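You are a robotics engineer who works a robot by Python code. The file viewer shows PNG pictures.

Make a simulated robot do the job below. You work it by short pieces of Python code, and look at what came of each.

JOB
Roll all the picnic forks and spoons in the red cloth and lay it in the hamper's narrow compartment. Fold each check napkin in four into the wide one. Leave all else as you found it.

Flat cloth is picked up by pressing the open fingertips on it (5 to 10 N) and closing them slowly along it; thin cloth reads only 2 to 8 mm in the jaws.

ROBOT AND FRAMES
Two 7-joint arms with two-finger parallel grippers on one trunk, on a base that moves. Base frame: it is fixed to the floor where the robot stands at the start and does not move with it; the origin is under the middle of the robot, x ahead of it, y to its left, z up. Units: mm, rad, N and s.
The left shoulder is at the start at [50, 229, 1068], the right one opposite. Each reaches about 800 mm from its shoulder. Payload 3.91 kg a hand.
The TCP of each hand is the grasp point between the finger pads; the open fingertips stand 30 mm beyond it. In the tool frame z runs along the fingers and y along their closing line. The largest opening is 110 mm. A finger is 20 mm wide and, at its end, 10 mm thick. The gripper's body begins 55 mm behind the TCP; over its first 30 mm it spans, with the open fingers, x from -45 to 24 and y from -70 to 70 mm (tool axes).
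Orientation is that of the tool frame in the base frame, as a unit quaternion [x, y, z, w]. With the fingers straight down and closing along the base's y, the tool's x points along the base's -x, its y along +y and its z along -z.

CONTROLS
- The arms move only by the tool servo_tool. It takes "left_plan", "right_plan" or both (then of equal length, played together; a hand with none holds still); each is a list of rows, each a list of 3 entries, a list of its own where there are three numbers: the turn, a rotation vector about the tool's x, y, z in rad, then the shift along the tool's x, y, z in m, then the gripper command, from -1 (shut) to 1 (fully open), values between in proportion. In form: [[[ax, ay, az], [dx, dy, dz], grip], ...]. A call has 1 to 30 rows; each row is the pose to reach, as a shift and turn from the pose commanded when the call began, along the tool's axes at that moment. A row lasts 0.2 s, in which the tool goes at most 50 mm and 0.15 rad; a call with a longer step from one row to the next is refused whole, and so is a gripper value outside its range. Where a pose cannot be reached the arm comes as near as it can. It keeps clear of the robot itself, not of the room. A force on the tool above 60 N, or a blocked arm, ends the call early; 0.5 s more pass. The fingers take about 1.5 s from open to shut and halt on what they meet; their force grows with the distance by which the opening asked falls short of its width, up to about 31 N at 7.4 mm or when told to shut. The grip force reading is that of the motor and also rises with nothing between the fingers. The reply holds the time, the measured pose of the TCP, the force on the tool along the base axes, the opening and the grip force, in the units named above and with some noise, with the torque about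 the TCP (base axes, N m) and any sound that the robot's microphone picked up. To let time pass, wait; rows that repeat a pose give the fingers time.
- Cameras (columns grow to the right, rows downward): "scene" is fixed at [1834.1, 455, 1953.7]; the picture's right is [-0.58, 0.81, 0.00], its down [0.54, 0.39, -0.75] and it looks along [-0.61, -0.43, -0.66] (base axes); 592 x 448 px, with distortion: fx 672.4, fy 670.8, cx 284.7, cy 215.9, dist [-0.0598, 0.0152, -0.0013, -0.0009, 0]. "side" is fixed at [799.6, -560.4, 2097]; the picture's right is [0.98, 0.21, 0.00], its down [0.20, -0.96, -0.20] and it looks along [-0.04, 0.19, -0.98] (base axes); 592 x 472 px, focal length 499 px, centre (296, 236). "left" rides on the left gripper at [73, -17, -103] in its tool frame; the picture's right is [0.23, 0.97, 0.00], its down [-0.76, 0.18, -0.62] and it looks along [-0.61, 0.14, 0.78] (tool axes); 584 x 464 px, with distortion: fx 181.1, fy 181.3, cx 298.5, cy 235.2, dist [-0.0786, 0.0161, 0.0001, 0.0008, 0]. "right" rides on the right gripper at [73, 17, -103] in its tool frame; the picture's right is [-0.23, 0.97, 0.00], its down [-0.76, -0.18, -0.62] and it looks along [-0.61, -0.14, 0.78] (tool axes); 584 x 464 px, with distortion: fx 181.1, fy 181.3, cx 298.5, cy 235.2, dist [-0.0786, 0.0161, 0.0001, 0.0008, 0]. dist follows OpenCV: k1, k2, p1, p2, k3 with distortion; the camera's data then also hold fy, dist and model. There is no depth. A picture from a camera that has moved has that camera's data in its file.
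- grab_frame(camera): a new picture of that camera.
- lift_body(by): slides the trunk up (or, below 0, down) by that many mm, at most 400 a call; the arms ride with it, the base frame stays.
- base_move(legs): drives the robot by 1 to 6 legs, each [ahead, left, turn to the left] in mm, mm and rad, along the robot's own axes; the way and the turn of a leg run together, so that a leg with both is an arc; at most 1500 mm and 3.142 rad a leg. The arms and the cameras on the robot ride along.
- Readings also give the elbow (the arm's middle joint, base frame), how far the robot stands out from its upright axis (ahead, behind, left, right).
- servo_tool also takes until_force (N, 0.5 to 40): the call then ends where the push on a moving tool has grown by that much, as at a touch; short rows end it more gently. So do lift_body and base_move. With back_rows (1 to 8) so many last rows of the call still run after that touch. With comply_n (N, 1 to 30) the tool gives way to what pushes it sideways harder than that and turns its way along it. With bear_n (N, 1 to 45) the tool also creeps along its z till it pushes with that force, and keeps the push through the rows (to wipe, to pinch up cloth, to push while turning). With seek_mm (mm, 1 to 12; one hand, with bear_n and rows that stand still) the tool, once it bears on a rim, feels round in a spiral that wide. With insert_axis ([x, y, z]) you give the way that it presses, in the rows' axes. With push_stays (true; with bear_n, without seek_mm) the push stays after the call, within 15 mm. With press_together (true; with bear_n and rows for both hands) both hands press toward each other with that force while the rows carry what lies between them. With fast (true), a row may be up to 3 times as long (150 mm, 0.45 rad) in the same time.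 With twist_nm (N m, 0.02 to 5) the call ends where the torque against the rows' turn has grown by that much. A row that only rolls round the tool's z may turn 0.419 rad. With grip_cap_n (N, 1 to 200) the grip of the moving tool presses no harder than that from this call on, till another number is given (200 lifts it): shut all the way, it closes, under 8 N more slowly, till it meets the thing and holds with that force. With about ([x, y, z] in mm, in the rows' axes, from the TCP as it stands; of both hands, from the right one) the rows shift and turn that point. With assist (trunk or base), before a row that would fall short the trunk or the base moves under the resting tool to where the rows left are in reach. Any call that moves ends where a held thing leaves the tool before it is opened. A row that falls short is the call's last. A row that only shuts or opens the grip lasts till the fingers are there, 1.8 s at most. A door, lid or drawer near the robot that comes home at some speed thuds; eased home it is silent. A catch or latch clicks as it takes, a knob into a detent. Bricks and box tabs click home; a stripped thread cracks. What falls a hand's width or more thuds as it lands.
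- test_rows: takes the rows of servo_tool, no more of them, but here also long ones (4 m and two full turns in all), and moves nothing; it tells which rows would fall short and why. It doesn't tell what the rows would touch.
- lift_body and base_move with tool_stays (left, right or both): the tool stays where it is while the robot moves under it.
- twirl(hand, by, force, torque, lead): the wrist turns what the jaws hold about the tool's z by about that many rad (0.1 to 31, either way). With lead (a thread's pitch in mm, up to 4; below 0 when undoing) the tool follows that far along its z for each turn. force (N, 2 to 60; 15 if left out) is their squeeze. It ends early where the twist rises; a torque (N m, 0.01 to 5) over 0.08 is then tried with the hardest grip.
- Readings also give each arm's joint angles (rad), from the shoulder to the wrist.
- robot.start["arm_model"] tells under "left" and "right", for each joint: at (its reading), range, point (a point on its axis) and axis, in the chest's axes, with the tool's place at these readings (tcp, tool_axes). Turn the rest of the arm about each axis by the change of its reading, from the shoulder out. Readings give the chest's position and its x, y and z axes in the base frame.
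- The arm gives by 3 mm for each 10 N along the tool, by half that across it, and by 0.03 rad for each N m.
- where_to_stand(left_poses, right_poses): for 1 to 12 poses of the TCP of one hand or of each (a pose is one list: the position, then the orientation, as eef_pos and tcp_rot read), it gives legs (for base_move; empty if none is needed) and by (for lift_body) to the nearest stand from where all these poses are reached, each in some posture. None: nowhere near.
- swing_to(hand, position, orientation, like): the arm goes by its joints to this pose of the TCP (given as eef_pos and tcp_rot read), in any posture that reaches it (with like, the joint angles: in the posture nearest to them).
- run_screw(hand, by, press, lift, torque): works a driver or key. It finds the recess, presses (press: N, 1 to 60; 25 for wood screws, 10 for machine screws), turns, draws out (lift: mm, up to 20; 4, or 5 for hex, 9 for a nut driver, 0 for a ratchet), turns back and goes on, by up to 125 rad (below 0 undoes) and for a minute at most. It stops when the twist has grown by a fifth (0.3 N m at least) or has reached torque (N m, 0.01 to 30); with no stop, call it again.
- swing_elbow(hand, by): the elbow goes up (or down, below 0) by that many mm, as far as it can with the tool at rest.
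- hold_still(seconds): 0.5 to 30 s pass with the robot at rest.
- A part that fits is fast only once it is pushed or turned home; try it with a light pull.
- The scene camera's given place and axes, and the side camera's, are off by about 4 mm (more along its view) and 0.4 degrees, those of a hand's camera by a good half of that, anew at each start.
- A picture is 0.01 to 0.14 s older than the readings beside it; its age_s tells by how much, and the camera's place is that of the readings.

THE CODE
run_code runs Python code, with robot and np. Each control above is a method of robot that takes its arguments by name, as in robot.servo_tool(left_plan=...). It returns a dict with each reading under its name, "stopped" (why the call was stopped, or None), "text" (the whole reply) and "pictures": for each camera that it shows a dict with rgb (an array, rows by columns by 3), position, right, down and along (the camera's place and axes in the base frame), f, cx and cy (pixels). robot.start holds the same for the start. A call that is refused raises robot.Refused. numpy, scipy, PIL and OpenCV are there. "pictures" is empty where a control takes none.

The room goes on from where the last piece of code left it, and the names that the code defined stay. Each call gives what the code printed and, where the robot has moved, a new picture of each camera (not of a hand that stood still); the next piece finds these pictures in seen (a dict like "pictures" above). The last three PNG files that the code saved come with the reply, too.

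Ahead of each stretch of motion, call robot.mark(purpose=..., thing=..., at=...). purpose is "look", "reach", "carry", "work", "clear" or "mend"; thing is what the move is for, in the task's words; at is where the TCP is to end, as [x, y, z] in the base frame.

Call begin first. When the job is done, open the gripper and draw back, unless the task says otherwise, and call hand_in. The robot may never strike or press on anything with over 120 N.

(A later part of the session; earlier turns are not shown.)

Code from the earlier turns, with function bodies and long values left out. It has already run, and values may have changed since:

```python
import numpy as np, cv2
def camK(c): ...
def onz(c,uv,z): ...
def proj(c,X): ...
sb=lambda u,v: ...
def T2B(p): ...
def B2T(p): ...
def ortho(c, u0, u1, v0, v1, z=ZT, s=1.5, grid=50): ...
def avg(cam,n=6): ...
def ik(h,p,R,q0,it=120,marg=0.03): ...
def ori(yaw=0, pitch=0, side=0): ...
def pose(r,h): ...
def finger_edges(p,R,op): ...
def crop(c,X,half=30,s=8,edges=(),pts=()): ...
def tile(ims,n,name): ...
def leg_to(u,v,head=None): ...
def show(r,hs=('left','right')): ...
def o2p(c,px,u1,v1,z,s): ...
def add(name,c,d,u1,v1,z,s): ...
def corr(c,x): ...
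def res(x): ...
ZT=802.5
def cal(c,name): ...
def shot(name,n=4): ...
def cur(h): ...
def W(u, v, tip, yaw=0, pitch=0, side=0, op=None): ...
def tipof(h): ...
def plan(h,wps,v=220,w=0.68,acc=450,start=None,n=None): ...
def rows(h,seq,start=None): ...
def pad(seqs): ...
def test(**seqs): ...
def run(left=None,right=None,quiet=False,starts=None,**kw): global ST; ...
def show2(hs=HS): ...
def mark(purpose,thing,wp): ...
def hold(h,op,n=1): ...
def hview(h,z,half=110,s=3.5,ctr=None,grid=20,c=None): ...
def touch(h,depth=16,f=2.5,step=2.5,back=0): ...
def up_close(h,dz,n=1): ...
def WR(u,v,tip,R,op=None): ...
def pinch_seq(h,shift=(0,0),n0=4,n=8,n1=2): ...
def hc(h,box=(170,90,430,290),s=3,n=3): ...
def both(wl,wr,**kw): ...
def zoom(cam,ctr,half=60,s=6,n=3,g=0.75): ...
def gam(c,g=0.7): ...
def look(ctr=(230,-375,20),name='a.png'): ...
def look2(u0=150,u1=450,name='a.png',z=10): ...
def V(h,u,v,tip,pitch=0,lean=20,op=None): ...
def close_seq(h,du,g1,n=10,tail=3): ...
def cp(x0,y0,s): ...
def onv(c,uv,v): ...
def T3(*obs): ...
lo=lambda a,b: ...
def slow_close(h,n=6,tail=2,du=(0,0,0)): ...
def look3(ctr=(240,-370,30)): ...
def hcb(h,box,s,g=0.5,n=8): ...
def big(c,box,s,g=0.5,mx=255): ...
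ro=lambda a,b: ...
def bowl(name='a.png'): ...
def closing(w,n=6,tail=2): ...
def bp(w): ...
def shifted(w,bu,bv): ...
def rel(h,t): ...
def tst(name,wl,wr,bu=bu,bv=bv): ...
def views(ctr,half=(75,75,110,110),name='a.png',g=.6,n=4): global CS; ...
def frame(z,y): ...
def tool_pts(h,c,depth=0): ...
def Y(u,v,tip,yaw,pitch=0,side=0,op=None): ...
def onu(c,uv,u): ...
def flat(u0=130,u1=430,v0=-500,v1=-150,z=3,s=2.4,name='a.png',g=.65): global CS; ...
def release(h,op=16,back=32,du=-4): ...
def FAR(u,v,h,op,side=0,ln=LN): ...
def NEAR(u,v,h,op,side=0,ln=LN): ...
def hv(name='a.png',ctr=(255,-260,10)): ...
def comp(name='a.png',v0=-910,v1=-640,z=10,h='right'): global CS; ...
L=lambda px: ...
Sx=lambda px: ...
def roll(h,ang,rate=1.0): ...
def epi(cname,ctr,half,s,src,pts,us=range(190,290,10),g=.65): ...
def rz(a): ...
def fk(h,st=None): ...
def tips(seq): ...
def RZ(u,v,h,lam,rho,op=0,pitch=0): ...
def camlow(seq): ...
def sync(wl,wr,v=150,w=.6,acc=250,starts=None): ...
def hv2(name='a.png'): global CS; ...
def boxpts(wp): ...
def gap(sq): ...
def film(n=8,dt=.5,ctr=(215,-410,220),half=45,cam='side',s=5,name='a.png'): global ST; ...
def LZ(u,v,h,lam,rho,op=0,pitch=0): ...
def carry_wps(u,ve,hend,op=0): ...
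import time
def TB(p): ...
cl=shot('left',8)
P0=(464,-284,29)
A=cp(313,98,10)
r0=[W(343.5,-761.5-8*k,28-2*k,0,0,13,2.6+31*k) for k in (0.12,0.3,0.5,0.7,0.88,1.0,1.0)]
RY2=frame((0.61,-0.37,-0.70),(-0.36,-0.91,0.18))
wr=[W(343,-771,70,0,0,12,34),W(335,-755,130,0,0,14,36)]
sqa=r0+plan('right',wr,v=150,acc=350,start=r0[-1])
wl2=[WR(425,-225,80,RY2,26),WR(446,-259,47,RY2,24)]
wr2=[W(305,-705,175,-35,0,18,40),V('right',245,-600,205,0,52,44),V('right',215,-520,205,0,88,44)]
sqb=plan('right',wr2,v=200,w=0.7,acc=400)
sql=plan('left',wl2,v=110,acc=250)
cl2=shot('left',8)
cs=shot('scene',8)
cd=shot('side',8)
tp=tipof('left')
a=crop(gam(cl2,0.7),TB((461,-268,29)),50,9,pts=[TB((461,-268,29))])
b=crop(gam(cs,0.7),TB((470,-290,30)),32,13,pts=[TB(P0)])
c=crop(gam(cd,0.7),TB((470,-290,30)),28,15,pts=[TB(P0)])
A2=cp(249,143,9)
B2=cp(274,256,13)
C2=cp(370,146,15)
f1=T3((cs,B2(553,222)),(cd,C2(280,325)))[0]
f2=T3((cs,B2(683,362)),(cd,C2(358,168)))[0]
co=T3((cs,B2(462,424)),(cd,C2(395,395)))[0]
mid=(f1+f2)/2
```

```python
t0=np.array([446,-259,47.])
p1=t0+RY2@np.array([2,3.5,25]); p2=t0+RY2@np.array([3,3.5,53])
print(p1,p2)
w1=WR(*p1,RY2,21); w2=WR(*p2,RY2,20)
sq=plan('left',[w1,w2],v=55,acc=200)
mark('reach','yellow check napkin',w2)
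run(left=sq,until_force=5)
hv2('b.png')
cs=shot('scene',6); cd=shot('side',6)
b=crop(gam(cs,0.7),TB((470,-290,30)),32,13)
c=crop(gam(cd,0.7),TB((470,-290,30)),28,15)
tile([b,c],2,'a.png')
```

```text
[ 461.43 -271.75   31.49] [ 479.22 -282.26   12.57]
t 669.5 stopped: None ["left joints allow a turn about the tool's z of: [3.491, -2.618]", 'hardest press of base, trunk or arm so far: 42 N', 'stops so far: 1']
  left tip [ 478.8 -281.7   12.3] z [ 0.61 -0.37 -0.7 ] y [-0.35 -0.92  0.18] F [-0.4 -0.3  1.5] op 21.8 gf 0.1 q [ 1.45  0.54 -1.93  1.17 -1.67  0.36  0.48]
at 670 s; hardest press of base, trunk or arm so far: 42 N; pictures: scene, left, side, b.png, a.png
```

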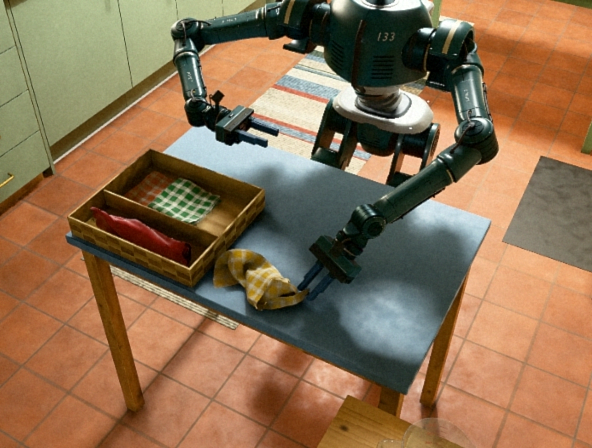

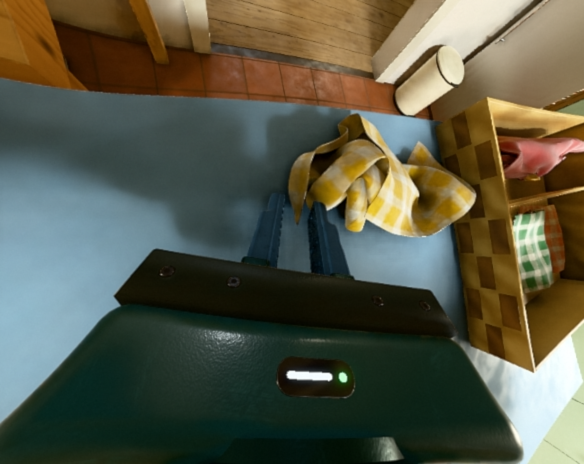

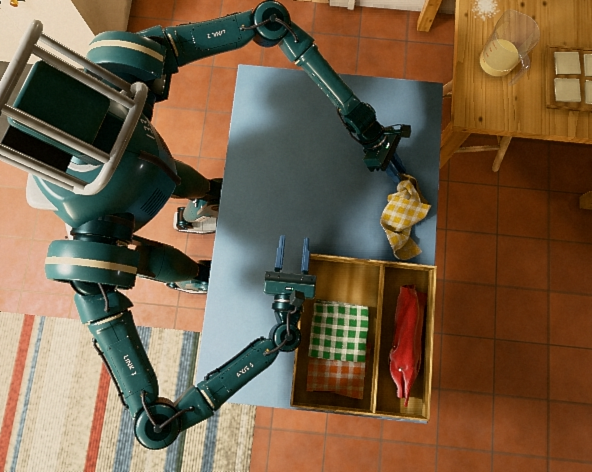

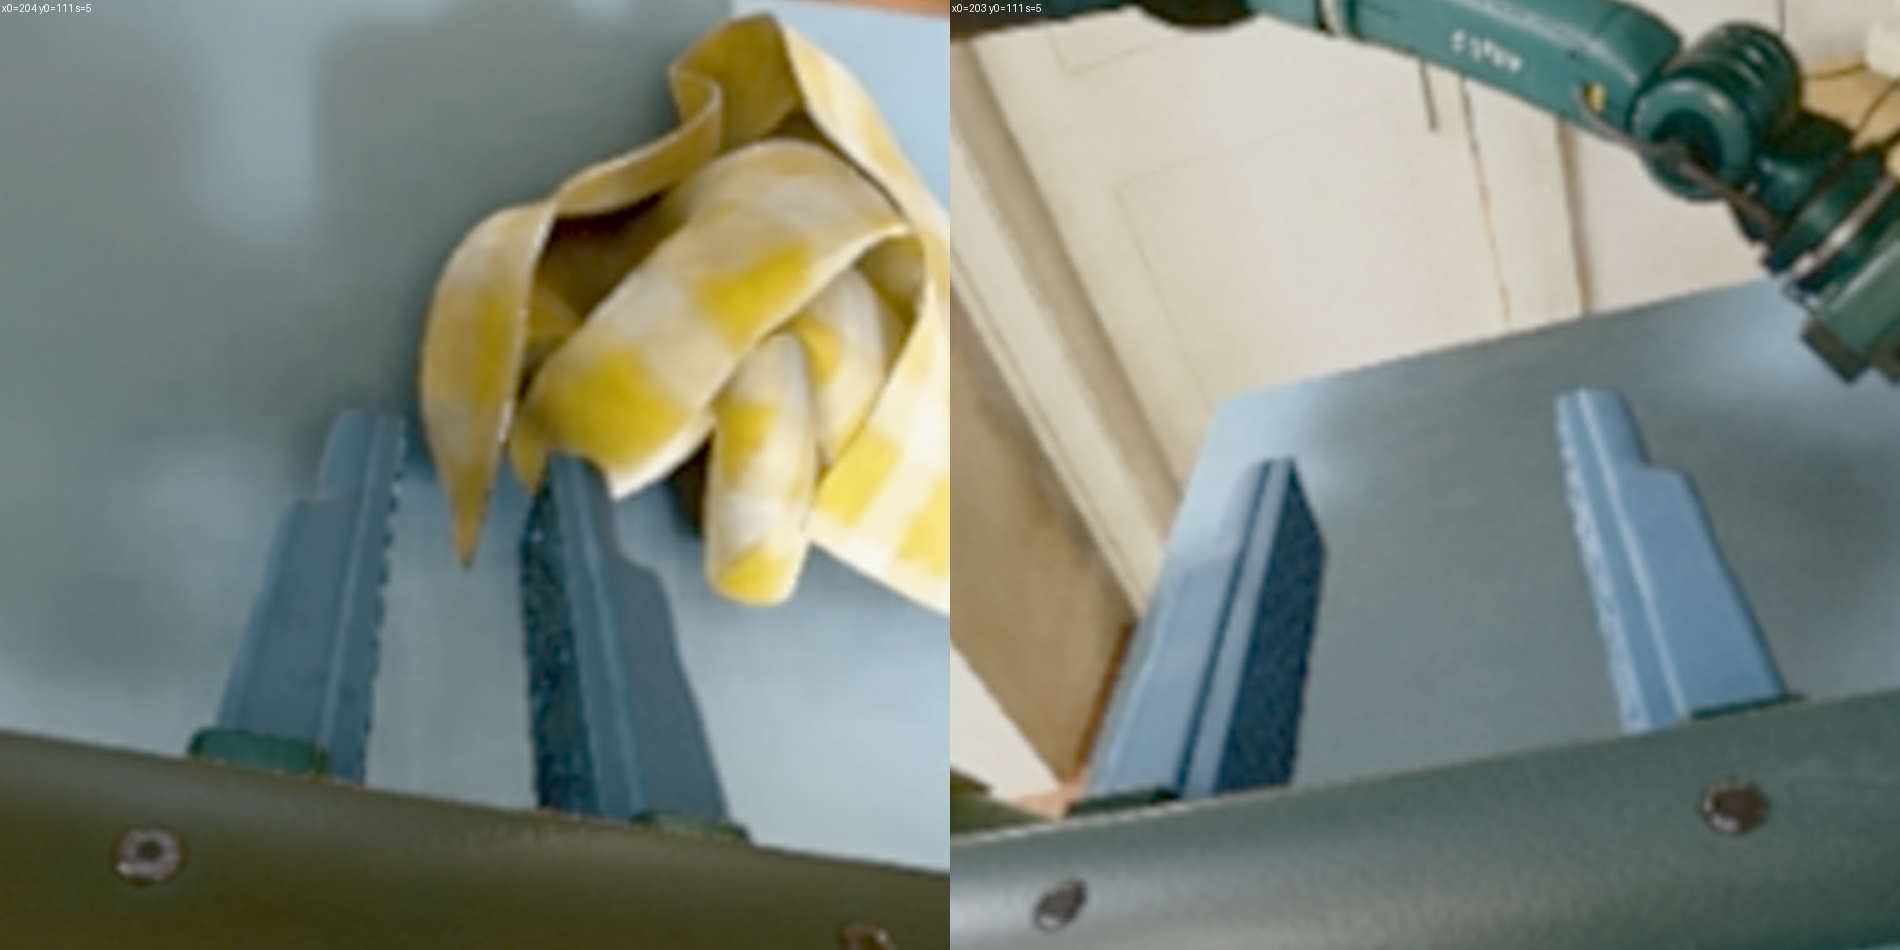

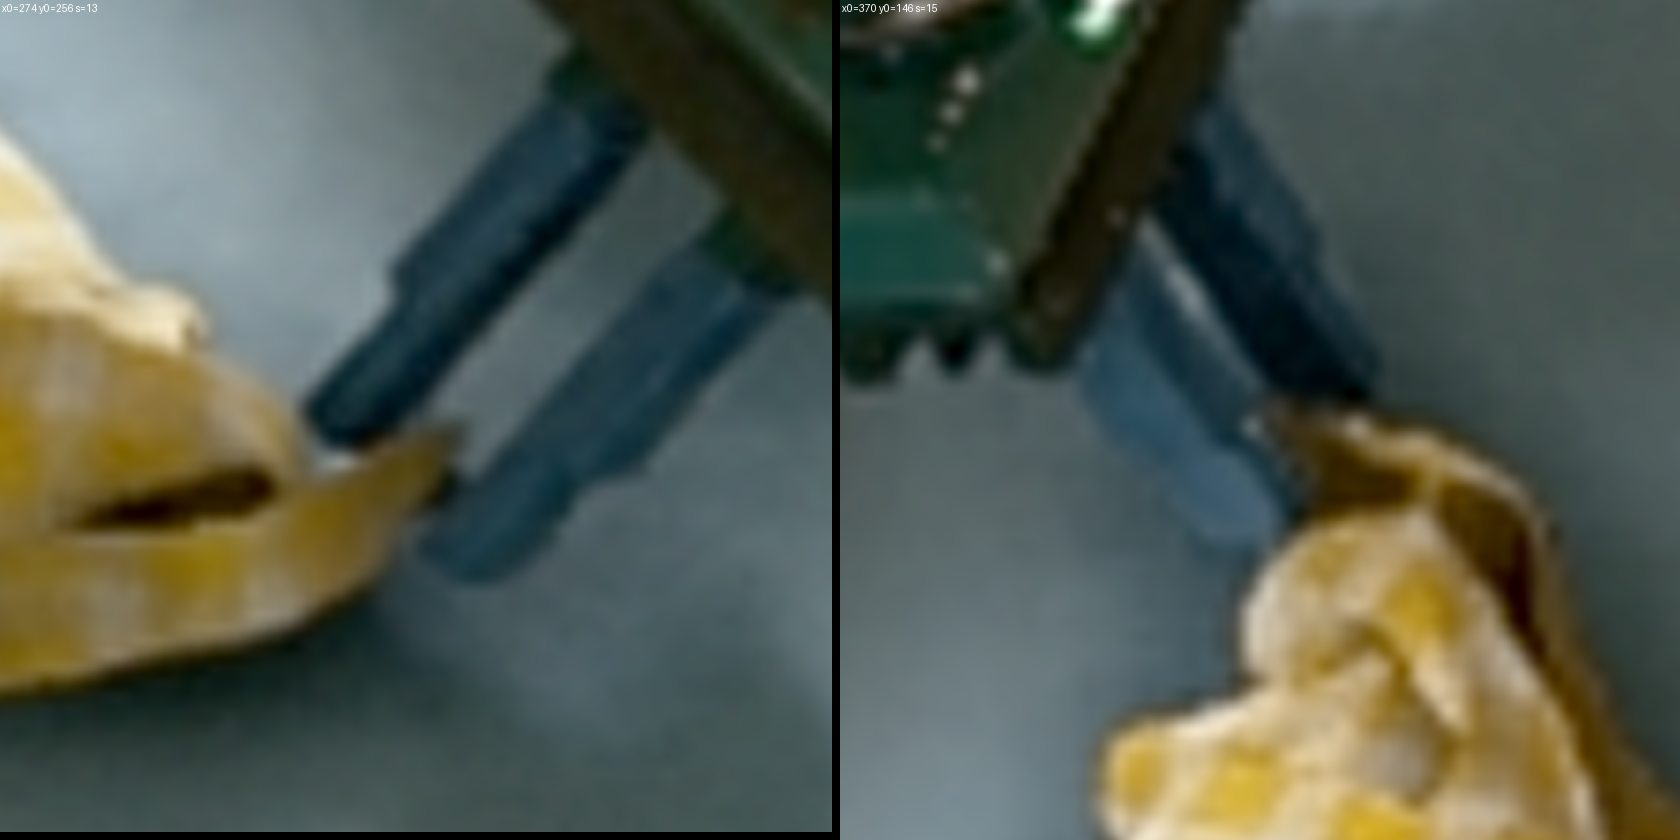

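```python
p3=p2+RY2@np.array([2.5,0,2.0])
seq=[WR(*(p2+(p3-p2)*min(1,(k+1)/2)),RY2,max(0,20*(1-(k+1)/5))) for k in range(8)]
run(left=seq)
hv2('b.png')
```

```text
t 671.9 stopped: None ["left joints allow a turn about the tool's z of: [3.316, -2.618]", 'hardest press of base, trunk or arm so far: 42 N', 'stops so far: 1']
  left tip [ 482.2 -283.3   12.8] z [ 0.61 -0.38 -0.7 ] y [-0.36 -0.92  0.18] F [-0.2 -0.5  1.4] op 1.8 gf 31.2 q [ 1.44  0.53 -1.92  1.15 -1.64  0.36  0.42]
at 672 s; hardest press of base, trunk or arm so far: 42 N; pictures: scene, left, side, b.png
```

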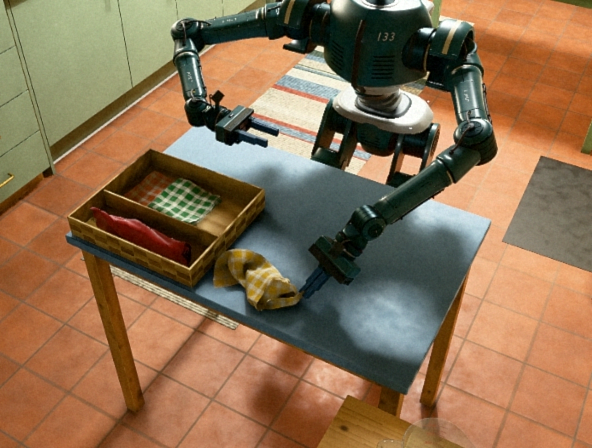

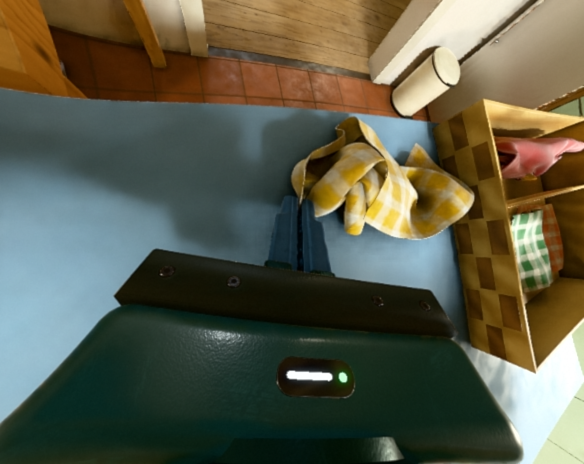

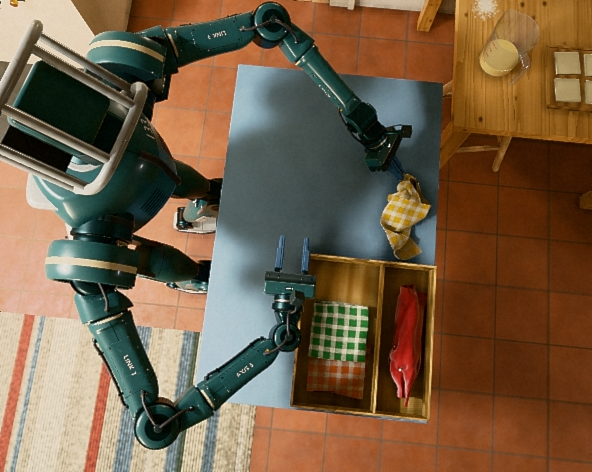

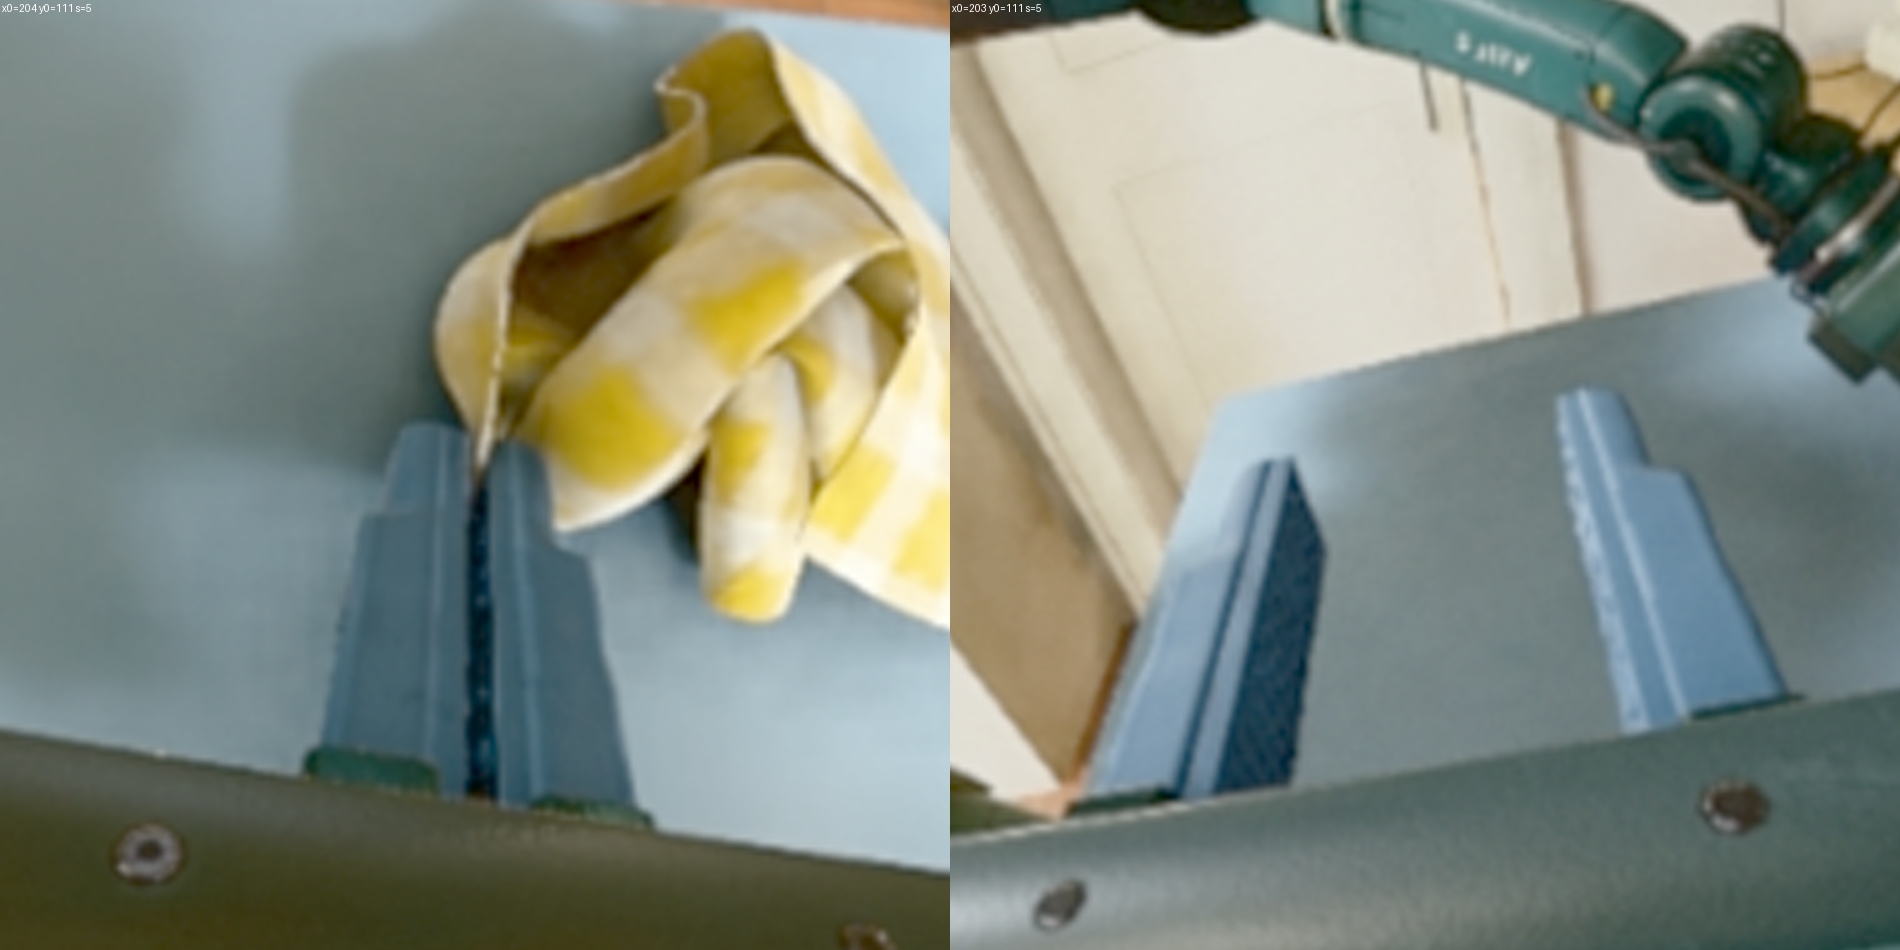

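```python
Rm=frame((0.33,-0.38,-0.86),(-0.8,-0.6,0.0))
wl=[WR(468,-284,70,RY2,0),WR(410,-305,190,Rm,0),V('left',290,-345,315,0,22,0),V('left',222,-366,385,0,20,0),V('left',215,-370,440,0,20,0)]
sq=plan('left',wl,v=150,w=0.55,acc=140)
print(len(sq)); test(left=sq)
mark('work','yellow check napkin',wl[-1])
run(left=sq)
views((215,-370,250),(95,60,130,130),'a.png')
```

```text
23
23 rows: every row is in reach
t 676.9 stopped: None ["left joints allow a turn about the tool's z of: [2.618, -4.014]", 'hardest press of base, trunk or arm so far: 42 N', 'stops so far: 1']
  left tip [ 216.2 -371.7  441.4] z [-0.   -0.34 -0.94] y [-1. -0.  0.] F [-0.2 -0.7  0.5] op 1.8 gf 31.0 q [ 2.23  0.46 -1.5   1.33 -0.85  1.73 -0.49]
at 681 s; hardest press of base, trunk or arm so far: 42 N; pictures: scene, left, side, a.png
```

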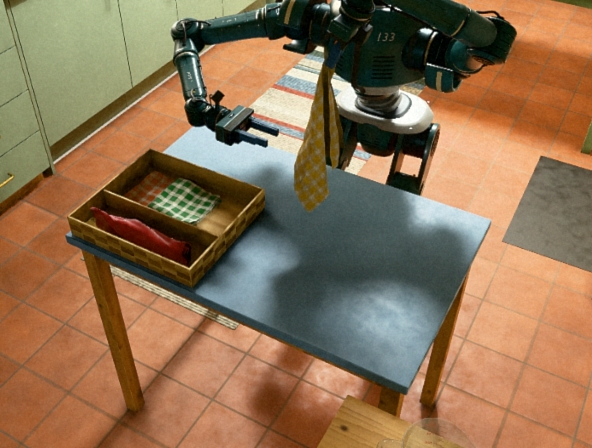

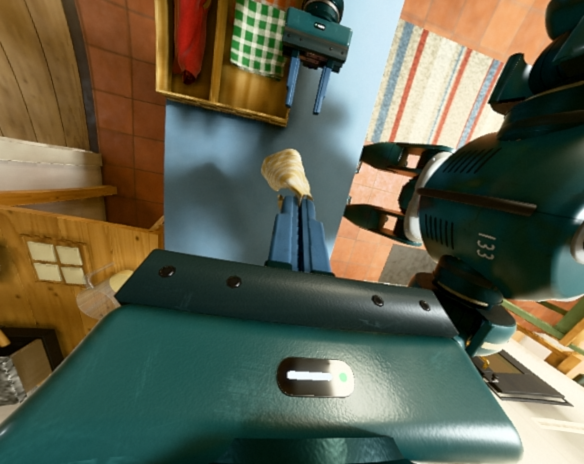

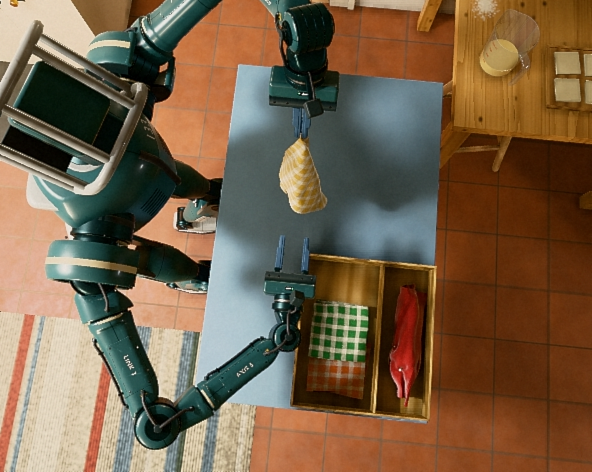

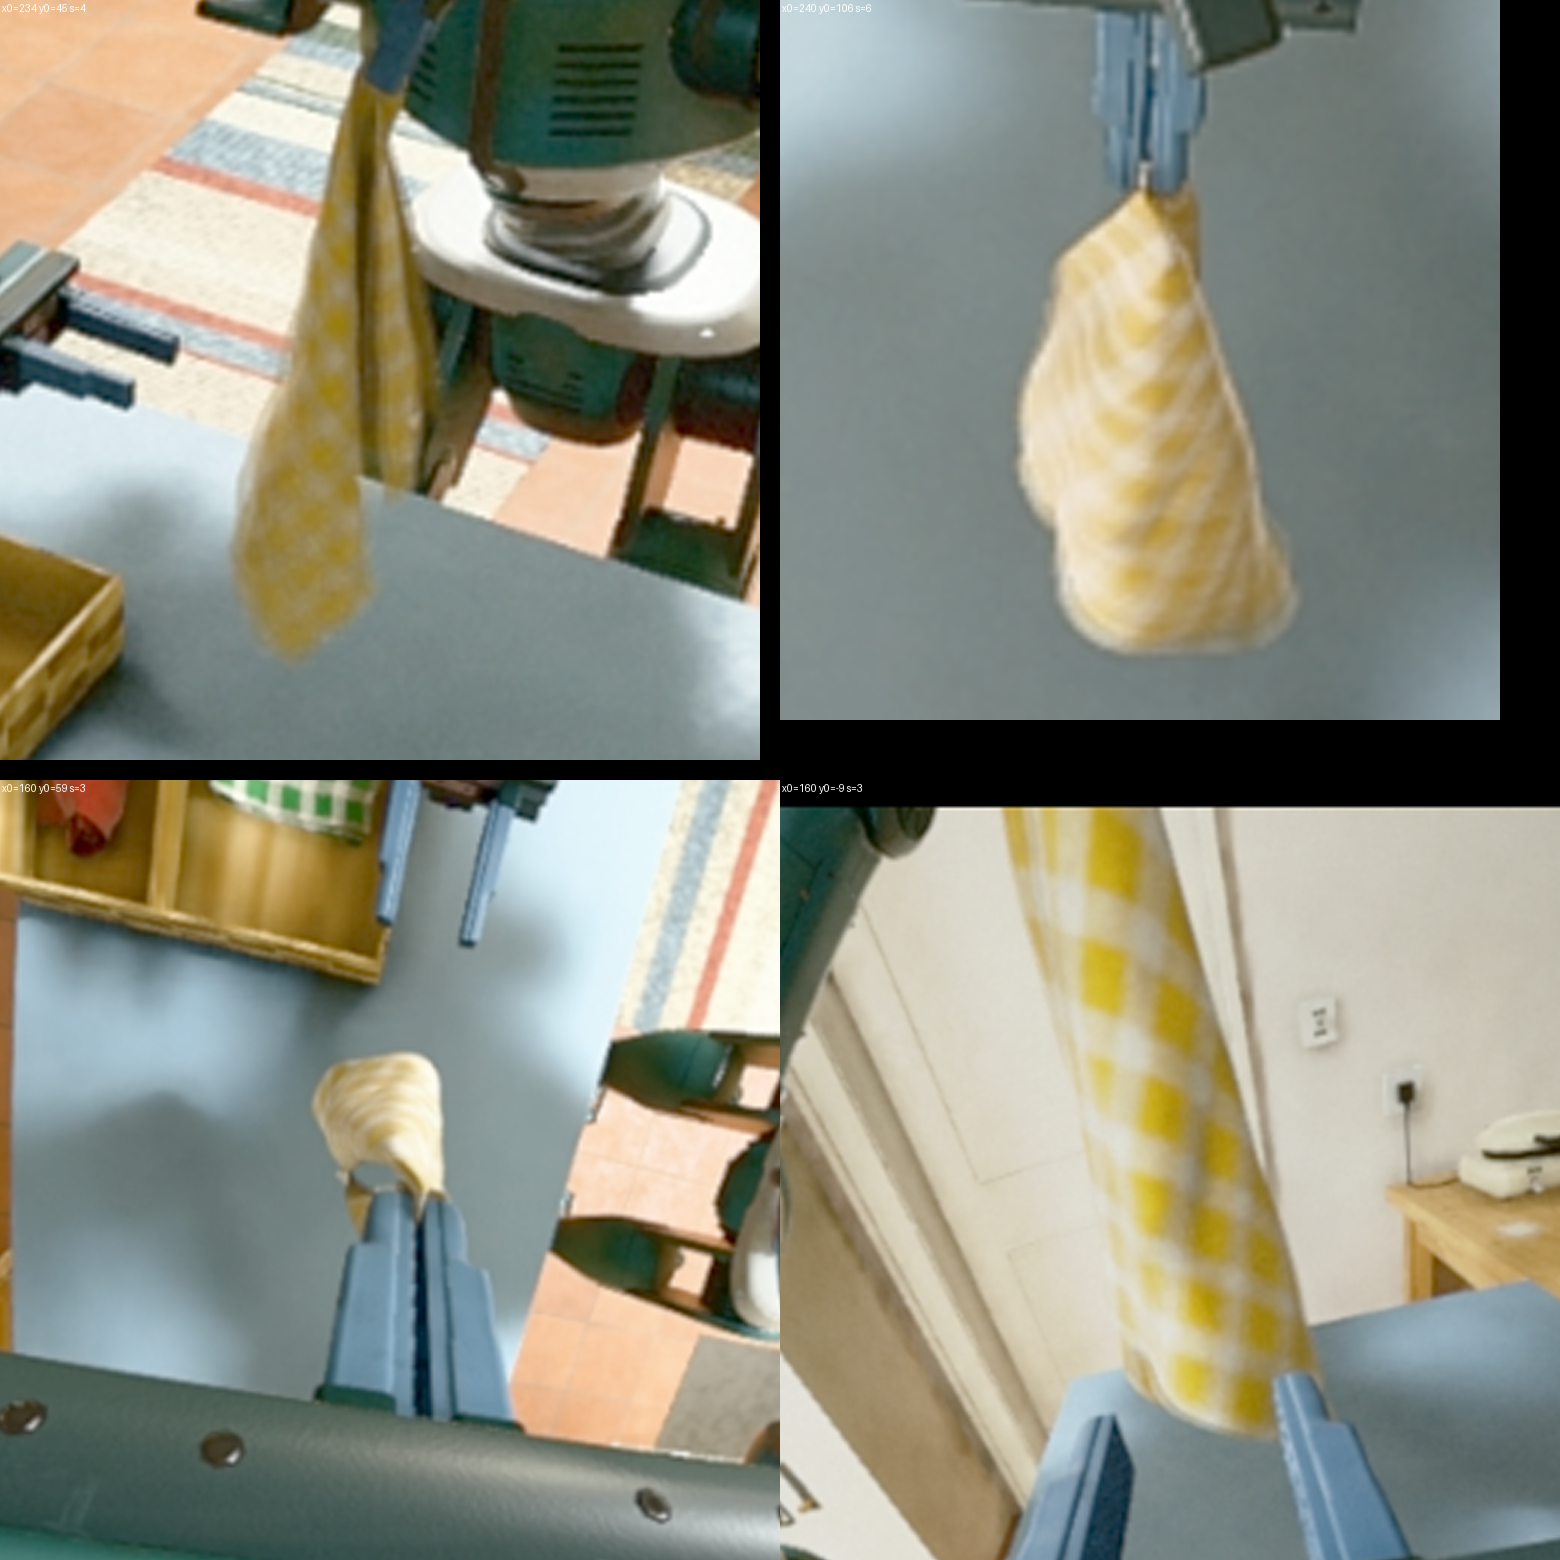

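```python
film(n=8,dt=0.45,ctr=(215,-370,200),half=60,cam='scene',s=4,name='a.png')
```

```text
Traceback (most recent call last):
  File "code245", line 1, in <module>
    film(n=8,dt=0.45,ctr=(215,-370,200),half=60,cam='scene',s=4,name='a.png')
    ~~~~^^^^^^^^^^^^^^^^^^^^^^^^^^^^^^^^^^^^^^^^^^^^^^^^^^^^^^^^^^^^^^^^^^^^^
  File "code210", line 6, in film
    if i<n-1: ST=robot.hold_still(seconds=dt)
                 ~~~~~~~~~~~~~~~~^^^^^^^^^^^^
Refused: 0.45 is not a number from 0.5 to 30
at 684 s; hardest press of base, trunk or arm so far: 42 N; pictures: none, as the robot has not moved
```

```python
def snap(n=6,dt=0.25,ctr=(215,-370,200),name='a.png'):
    ims=[]
    for i in range(n):
        c=shot('scene',1); ims.append(crop(gam(c,0.6),TB(ctr),58,4))
        time.sleep(dt)
    tile(ims,3,name)
snap()
views((215,-370,200),(62,50,60,130),'b.png',g=0.55,n=2)
```

```text
at 684 s; hardest press of base, trunk or arm so far: 42 N; pictures: a.png, b.png
```

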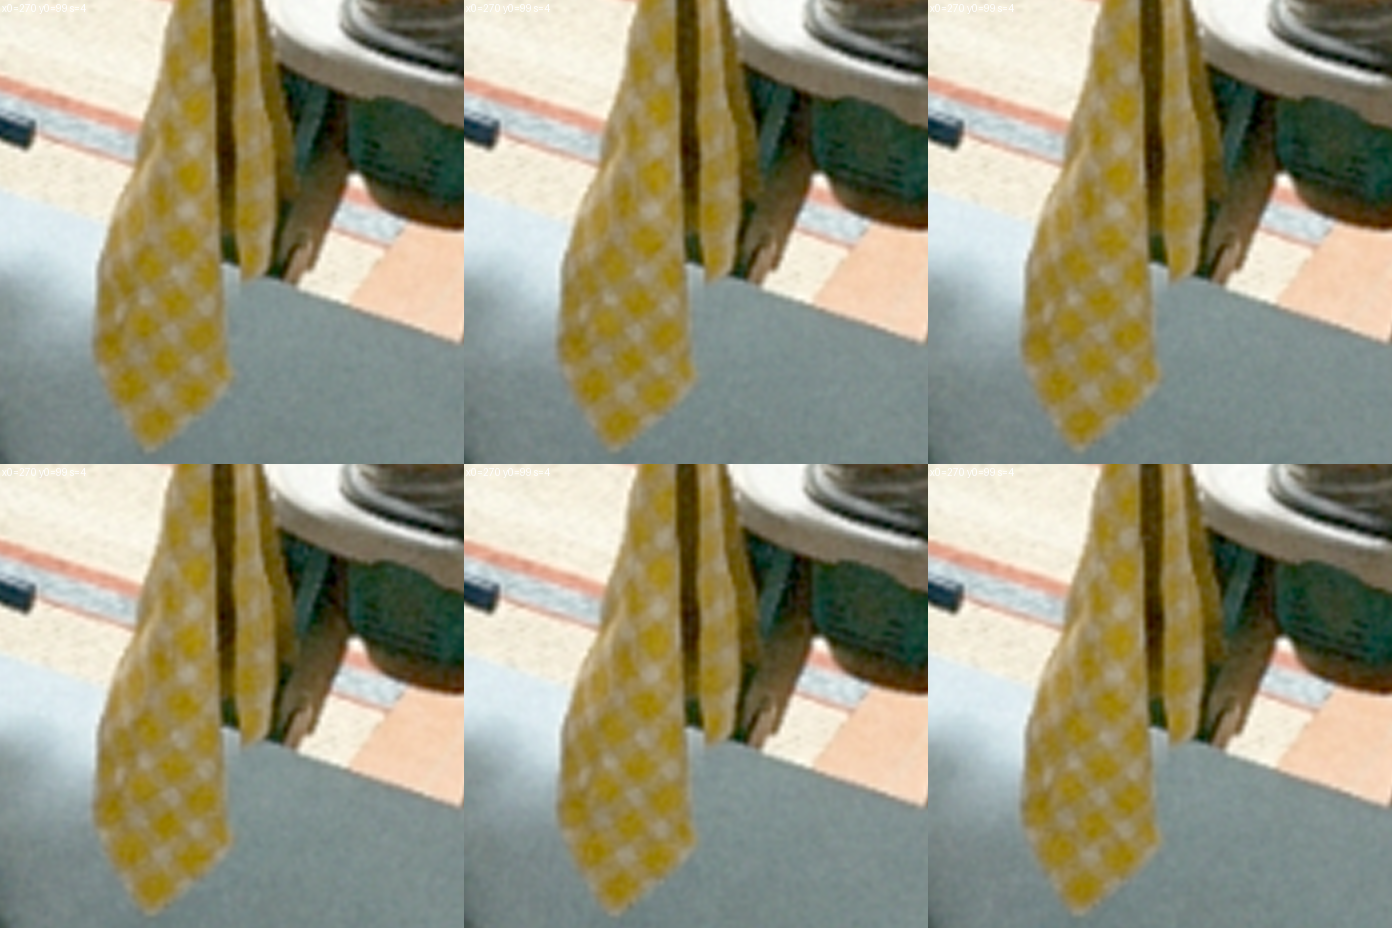

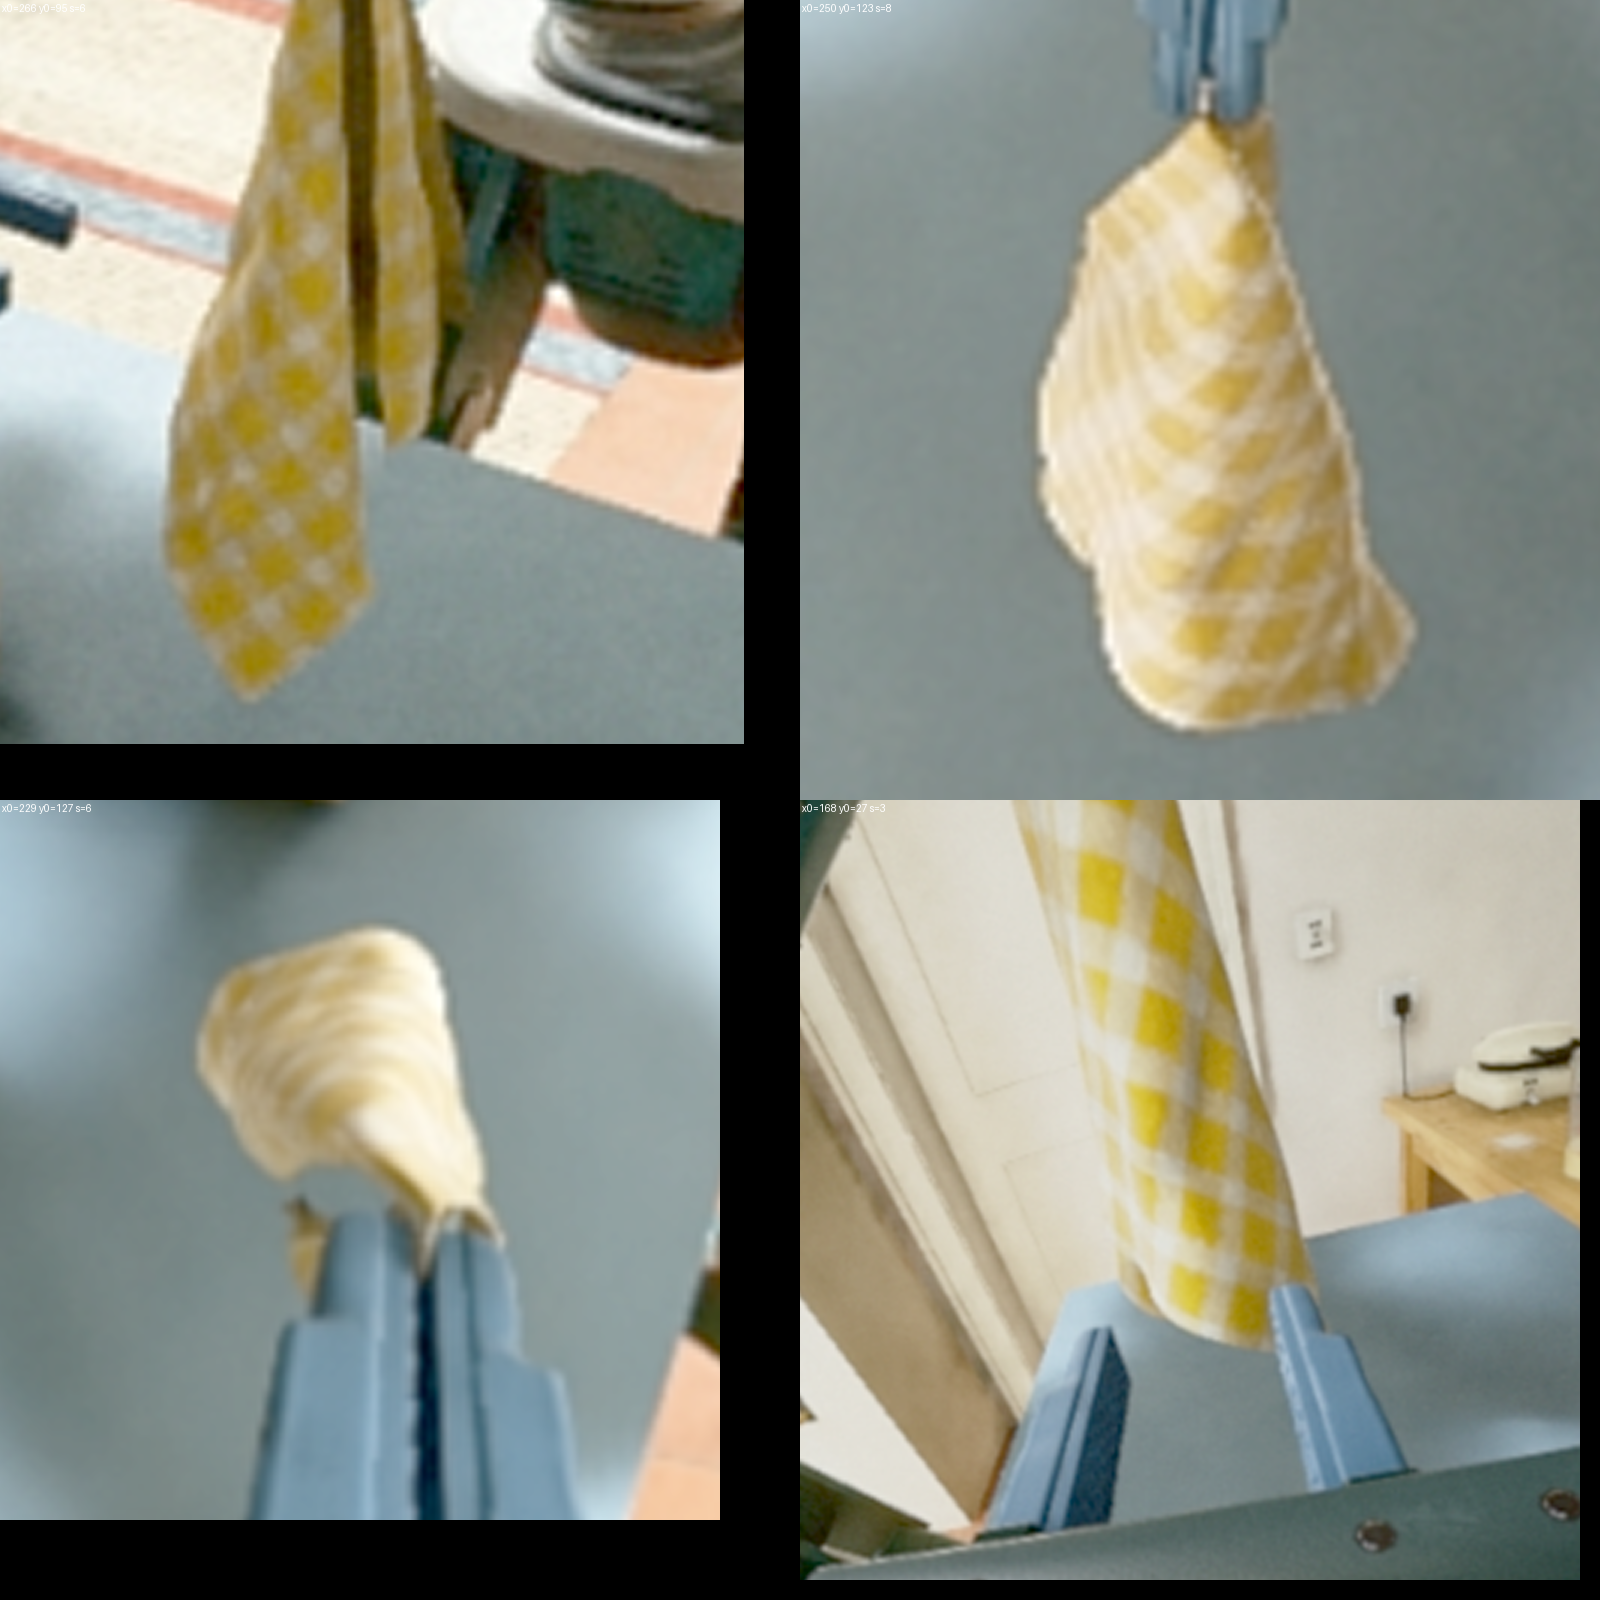

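```python
cs=shot('scene',6); cd=shot('side',6); cl=shot('left',6); cr=shot('right',6)
S=cp(266,95,6); D=cp(250,123,8); L=cp(229,127,6)
G=np.array([216,-380,445.])
def ray(c,uv):
    p0=B2T(c['position']); p1=B2T(onz(c,uv,ZT+200)); d=p1-p0; d/=np.linalg.norm(d); p0=p0-np.array([0,0,ZT]); return p0,d
def sph(c,uv,r,G=G):
    p,d=ray(c,uv); b=d@(p-G); disc=b*b-((p-G)@(p-G)-r*r)
    if disc<0: return None
    return [np.round(p+(-b+s*np.sqrt(disc))*d) for s in (-1,1)]
for nm,uv in (('A',S(372,590)),('B',S(390,445)),('bot',S(252,700)),('C',S(470,315)),('left',S(165,555))):
    print(nm,[B2T(onz(cs,uv,ZT+h))[:2].round() for h in (60,110,160,210)])
print(T3((cs,S(372,590)),(cd,D(615,628))),T3((cs,S(252,700)),(cd,D(615,628))),T3((cs,S(252,700)),(cd,D(560,705))))
print('A/L',T3((cs,S(372,590)),(cl,L(290,380))),'B/L',T3((cs,S(390,445)),(cl,L(295,403))),T3((cs,S(390,445)),(cl,L(290,380))))
print(B2T(cs['position']),B2T(cd['position']),B2T(cl['position']),B2T(cr['position']))
a=crop(gam(cs,0.55),TB((215,-370,260)),85,6)
b=crop(gam(cl,0.7),TB((215,-370,200)),34,15)
c=crop(gam(cr,0.7),TB((215,-370,260)),128,4)
d=crop(gam(cd,0.8),TB((215,-370,240)),51,10)
tile([a,b,c,d],2,'a.png')
```

```text
Traceback (most recent call last):
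  File "code247", line 5, in ray
    p0=B2T(c['position']); p1=B2T(onz(c,uv,ZT+200)); d=p1-p0; d/=np.linalg.norm(d); p0=p0-np.array([0,0,ZT]); return p0,d
                                  ~~~^^^^^^^^^^^^^
  File "code2", line 13, in onz
    p,v=ray(c,uv); return p+v*(z-p[2])/v[2]
        ~~~^^^^^^
  File "code247", line 5, in ray
    p0=B2T(c['position']); p1=B2T(onz(c,uv,ZT+200)); d=p1-p0; d/=np.linalg.norm(d); p0=p0-np.array([0,0,ZT]); return p0,d
                                  ~~~^^^^^^^^^^^^^
  File "code2", line 13, in onz
    p,v=ray(c,uv); return p+v*(z-p[2])/v[2]
        ~~~^^^^^^
RecursionError: maximum recursion depth exceeded
at 684 s; hardest press of base, trunk or arm so far: 42 N; pictures: none, as the robot has not moved
```

```python
import types
def allnames(co):
    s=set(co.co_names)
    for k in co.co_consts:
        if isinstance(k,types.CodeType): s|=allnames(k)
    return s
over={'ray','S','D','L','G','A','B','C','a','b','c','d','sph','snap','TB','P0','p1','p2','p3','t0','w1','w2','co','mid','f1','f2','wp','cw','ve','seq','pts','full','l1','r1','r0'}
for n,f in list(globals().items()):
    if isinstance(f,types.FunctionType):
        x=allnames(f.__code__)&over
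        if x: print(n,x)
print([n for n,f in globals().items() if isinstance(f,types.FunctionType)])
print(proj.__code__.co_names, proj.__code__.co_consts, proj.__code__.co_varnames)
print({k:(v if k!='rgb' else None) for k,v in cs.items()})
```

```text
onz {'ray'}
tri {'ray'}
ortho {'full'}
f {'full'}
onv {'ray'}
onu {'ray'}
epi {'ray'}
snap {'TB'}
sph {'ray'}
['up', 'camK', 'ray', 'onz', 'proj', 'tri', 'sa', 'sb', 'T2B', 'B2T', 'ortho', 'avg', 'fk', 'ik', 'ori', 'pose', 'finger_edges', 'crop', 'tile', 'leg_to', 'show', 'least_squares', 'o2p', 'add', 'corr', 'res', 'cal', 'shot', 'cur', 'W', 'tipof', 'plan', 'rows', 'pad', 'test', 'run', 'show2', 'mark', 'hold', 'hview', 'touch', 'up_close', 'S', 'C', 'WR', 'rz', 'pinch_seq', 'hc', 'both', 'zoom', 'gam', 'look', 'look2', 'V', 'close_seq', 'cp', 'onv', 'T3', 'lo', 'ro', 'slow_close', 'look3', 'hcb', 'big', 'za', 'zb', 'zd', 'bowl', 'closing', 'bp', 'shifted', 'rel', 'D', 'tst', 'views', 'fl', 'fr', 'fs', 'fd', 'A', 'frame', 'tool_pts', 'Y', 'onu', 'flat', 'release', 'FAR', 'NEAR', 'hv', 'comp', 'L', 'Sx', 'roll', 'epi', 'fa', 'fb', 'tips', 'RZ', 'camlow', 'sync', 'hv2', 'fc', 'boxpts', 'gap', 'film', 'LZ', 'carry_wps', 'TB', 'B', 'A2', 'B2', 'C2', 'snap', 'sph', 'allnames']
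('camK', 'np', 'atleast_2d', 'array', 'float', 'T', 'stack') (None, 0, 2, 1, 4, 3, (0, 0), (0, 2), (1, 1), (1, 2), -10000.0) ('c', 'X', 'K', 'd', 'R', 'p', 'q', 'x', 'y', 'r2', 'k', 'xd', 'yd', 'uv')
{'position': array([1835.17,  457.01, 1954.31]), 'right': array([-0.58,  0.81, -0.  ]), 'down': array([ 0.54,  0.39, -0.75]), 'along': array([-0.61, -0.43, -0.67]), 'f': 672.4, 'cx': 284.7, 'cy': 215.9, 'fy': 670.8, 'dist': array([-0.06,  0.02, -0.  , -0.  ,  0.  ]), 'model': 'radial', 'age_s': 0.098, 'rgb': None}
at 684 s; hardest press of base, trunk or arm so far: 42 N; pictures: none, as the robot has not moved
```

```python
import cv2
def ray(c,uv):
    K,dd,R_,p=camK(c)
    xy=cv2.undistortPointsIter(np.array([[uv]],float),np.array(K,float),np.array(dd,float),None,None,(cv2.TERM_CRITERIA_COUNT|cv2.TERM_CRITERIA_EPS,60,1e-9))[0,0] if hasattr(cv2,'undistortPointsIter') else cv2.undistortPoints(np.array([[uv]],float),np.array(K,float),np.array(dd,float))[0,0]
    v=xy[0]*np.array(c['right'])+xy[1]*np.array(c['down'])+np.array(c['along'])
    return np.array(p,float), v/np.linalg.norm(v)
for cc in (cs,cd,cl,cr):
    for uv in ((100,80),(330,200)):
        p,v=ray(cc,uv); print(uv,proj(cc,p+300*v).round(2),end='; ')
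    print()
for nm,uv in (('A',S(372,590)),('B',S(390,445)),('bot',S(252,700)),('C',S(470,315)),('left',S(165,555))):
    print(nm,[B2T(onz(cs,uv,ZT+h))[:2].round() for h in (60,110,160,210)])
print(T3((cs,S(372,590)),(cd,D(615,628))),T3((cs,S(252,700)),(cd,D(615,628))),T3((cs,S(252,700)),(cd,D(560,705))))
print('A/L',T3((cs,S(372,590)),(cl,L(290,380))),'B/L',T3((cs,S(390,445)),(cl,L(295,403))),T3((cs,S(390,445)),(cl,L(290,380))))
print(B2T(cs['position']),B2T(cd['position']),B2T(cl['position']),B2T(cr['position']))
a=crop(gam(cs,0.55),TB((215,-370,260)),85,6)
b=crop(gam(cl,0.7),TB((215,-370,200)),34,15)
c=crop(gam(cr,0.7),TB((215,-370,260)),128,4)
d=crop(gam(cd,0.8),TB((215,-370,240)),51,10)
tile([a,b,c,d],2,'a.png')
```

```text
(100, 80) [[99.95 79.96]]; (330, 200) [[329.95 199.96]]; 
(100, 80) [[99.98 79.98]]; (330, 200) [[329.99 200.01]]; 
(100, 80) [[100.03  80.04]]; (330, 200) [[329.98 200.  ]]; 
(100, 80) [[99.99 79.99]]; (330, 200) [[330.   200.01]]; 
A [array([ 181., -381.]), array([ 235., -356.]), array([ 290., -331.]), array([ 345., -306.])]
B [array([  87., -418.]), array([ 146., -392.]), array([ 205., -365.]), array([ 264., -339.])]
bot [array([ 268., -392.]), array([ 319., -367.]), array([ 369., -341.]), array([ 420., -316.])]
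C [array([ -19., -430.]), array([  45., -402.]), array([ 109., -375.]), array([ 173., -348.])]
left [array([ 203., -468.]), array([ 257., -440.]), array([ 310., -411.]), array([ 364., -382.])]
(array([ 266.3, -377.1,  114.6]), [33.2, 33.2]) (array([ 283.3, -389.7,   71.6]), [4.8, 4.8]) (array([ 265.3, -405.4,   49.2]), [11.0, 11.0])
A/L (array([ 241.2, -352.4,  115.7]), [0.9, 0.9]) B/L (array([ 236.6, -350.6,  186.8]), [0.4, 0.4]) (array([ 238. , -354.5,  186. ]), [3.7, 3.7])
[1377.18  162.89 1954.31] [ 239.   -735.43 2093.89] [ 233.56 -393.93 1392.7 ] [ 232.79 -651.4  1084.9 ]
at 684 s; hardest press of base, trunk or arm so far: 42 N; pictures: none, as the robot has not moved
```

View a.png

```text
The path a.png is not an absolute path, it should start with `/`. Maybe you meant /a.png?
```

```python
tile([a,b,c,d],2,'c.png')
```

```text
at 684 s; hardest press of base, trunk or arm so far: 42 N; pictures: none, as the robot has not moved
```

```python
a=crop(gam(cs,0.55),TB((215,-370,260)),85,5)
b=crop(gam(cl,0.7),TB((215,-370,200)),35,12)
c=crop(gam(cr,0.7),TB((215,-370,260)),140,3)
d=crop(gam(cd,0.8),TB((215,-370,240)),53,8)
tile([a,b,c,d],2,'a.png')
```

```text
at 684 s; hardest press of base, trunk or arm so far: 42 N; pictures: a.png
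```

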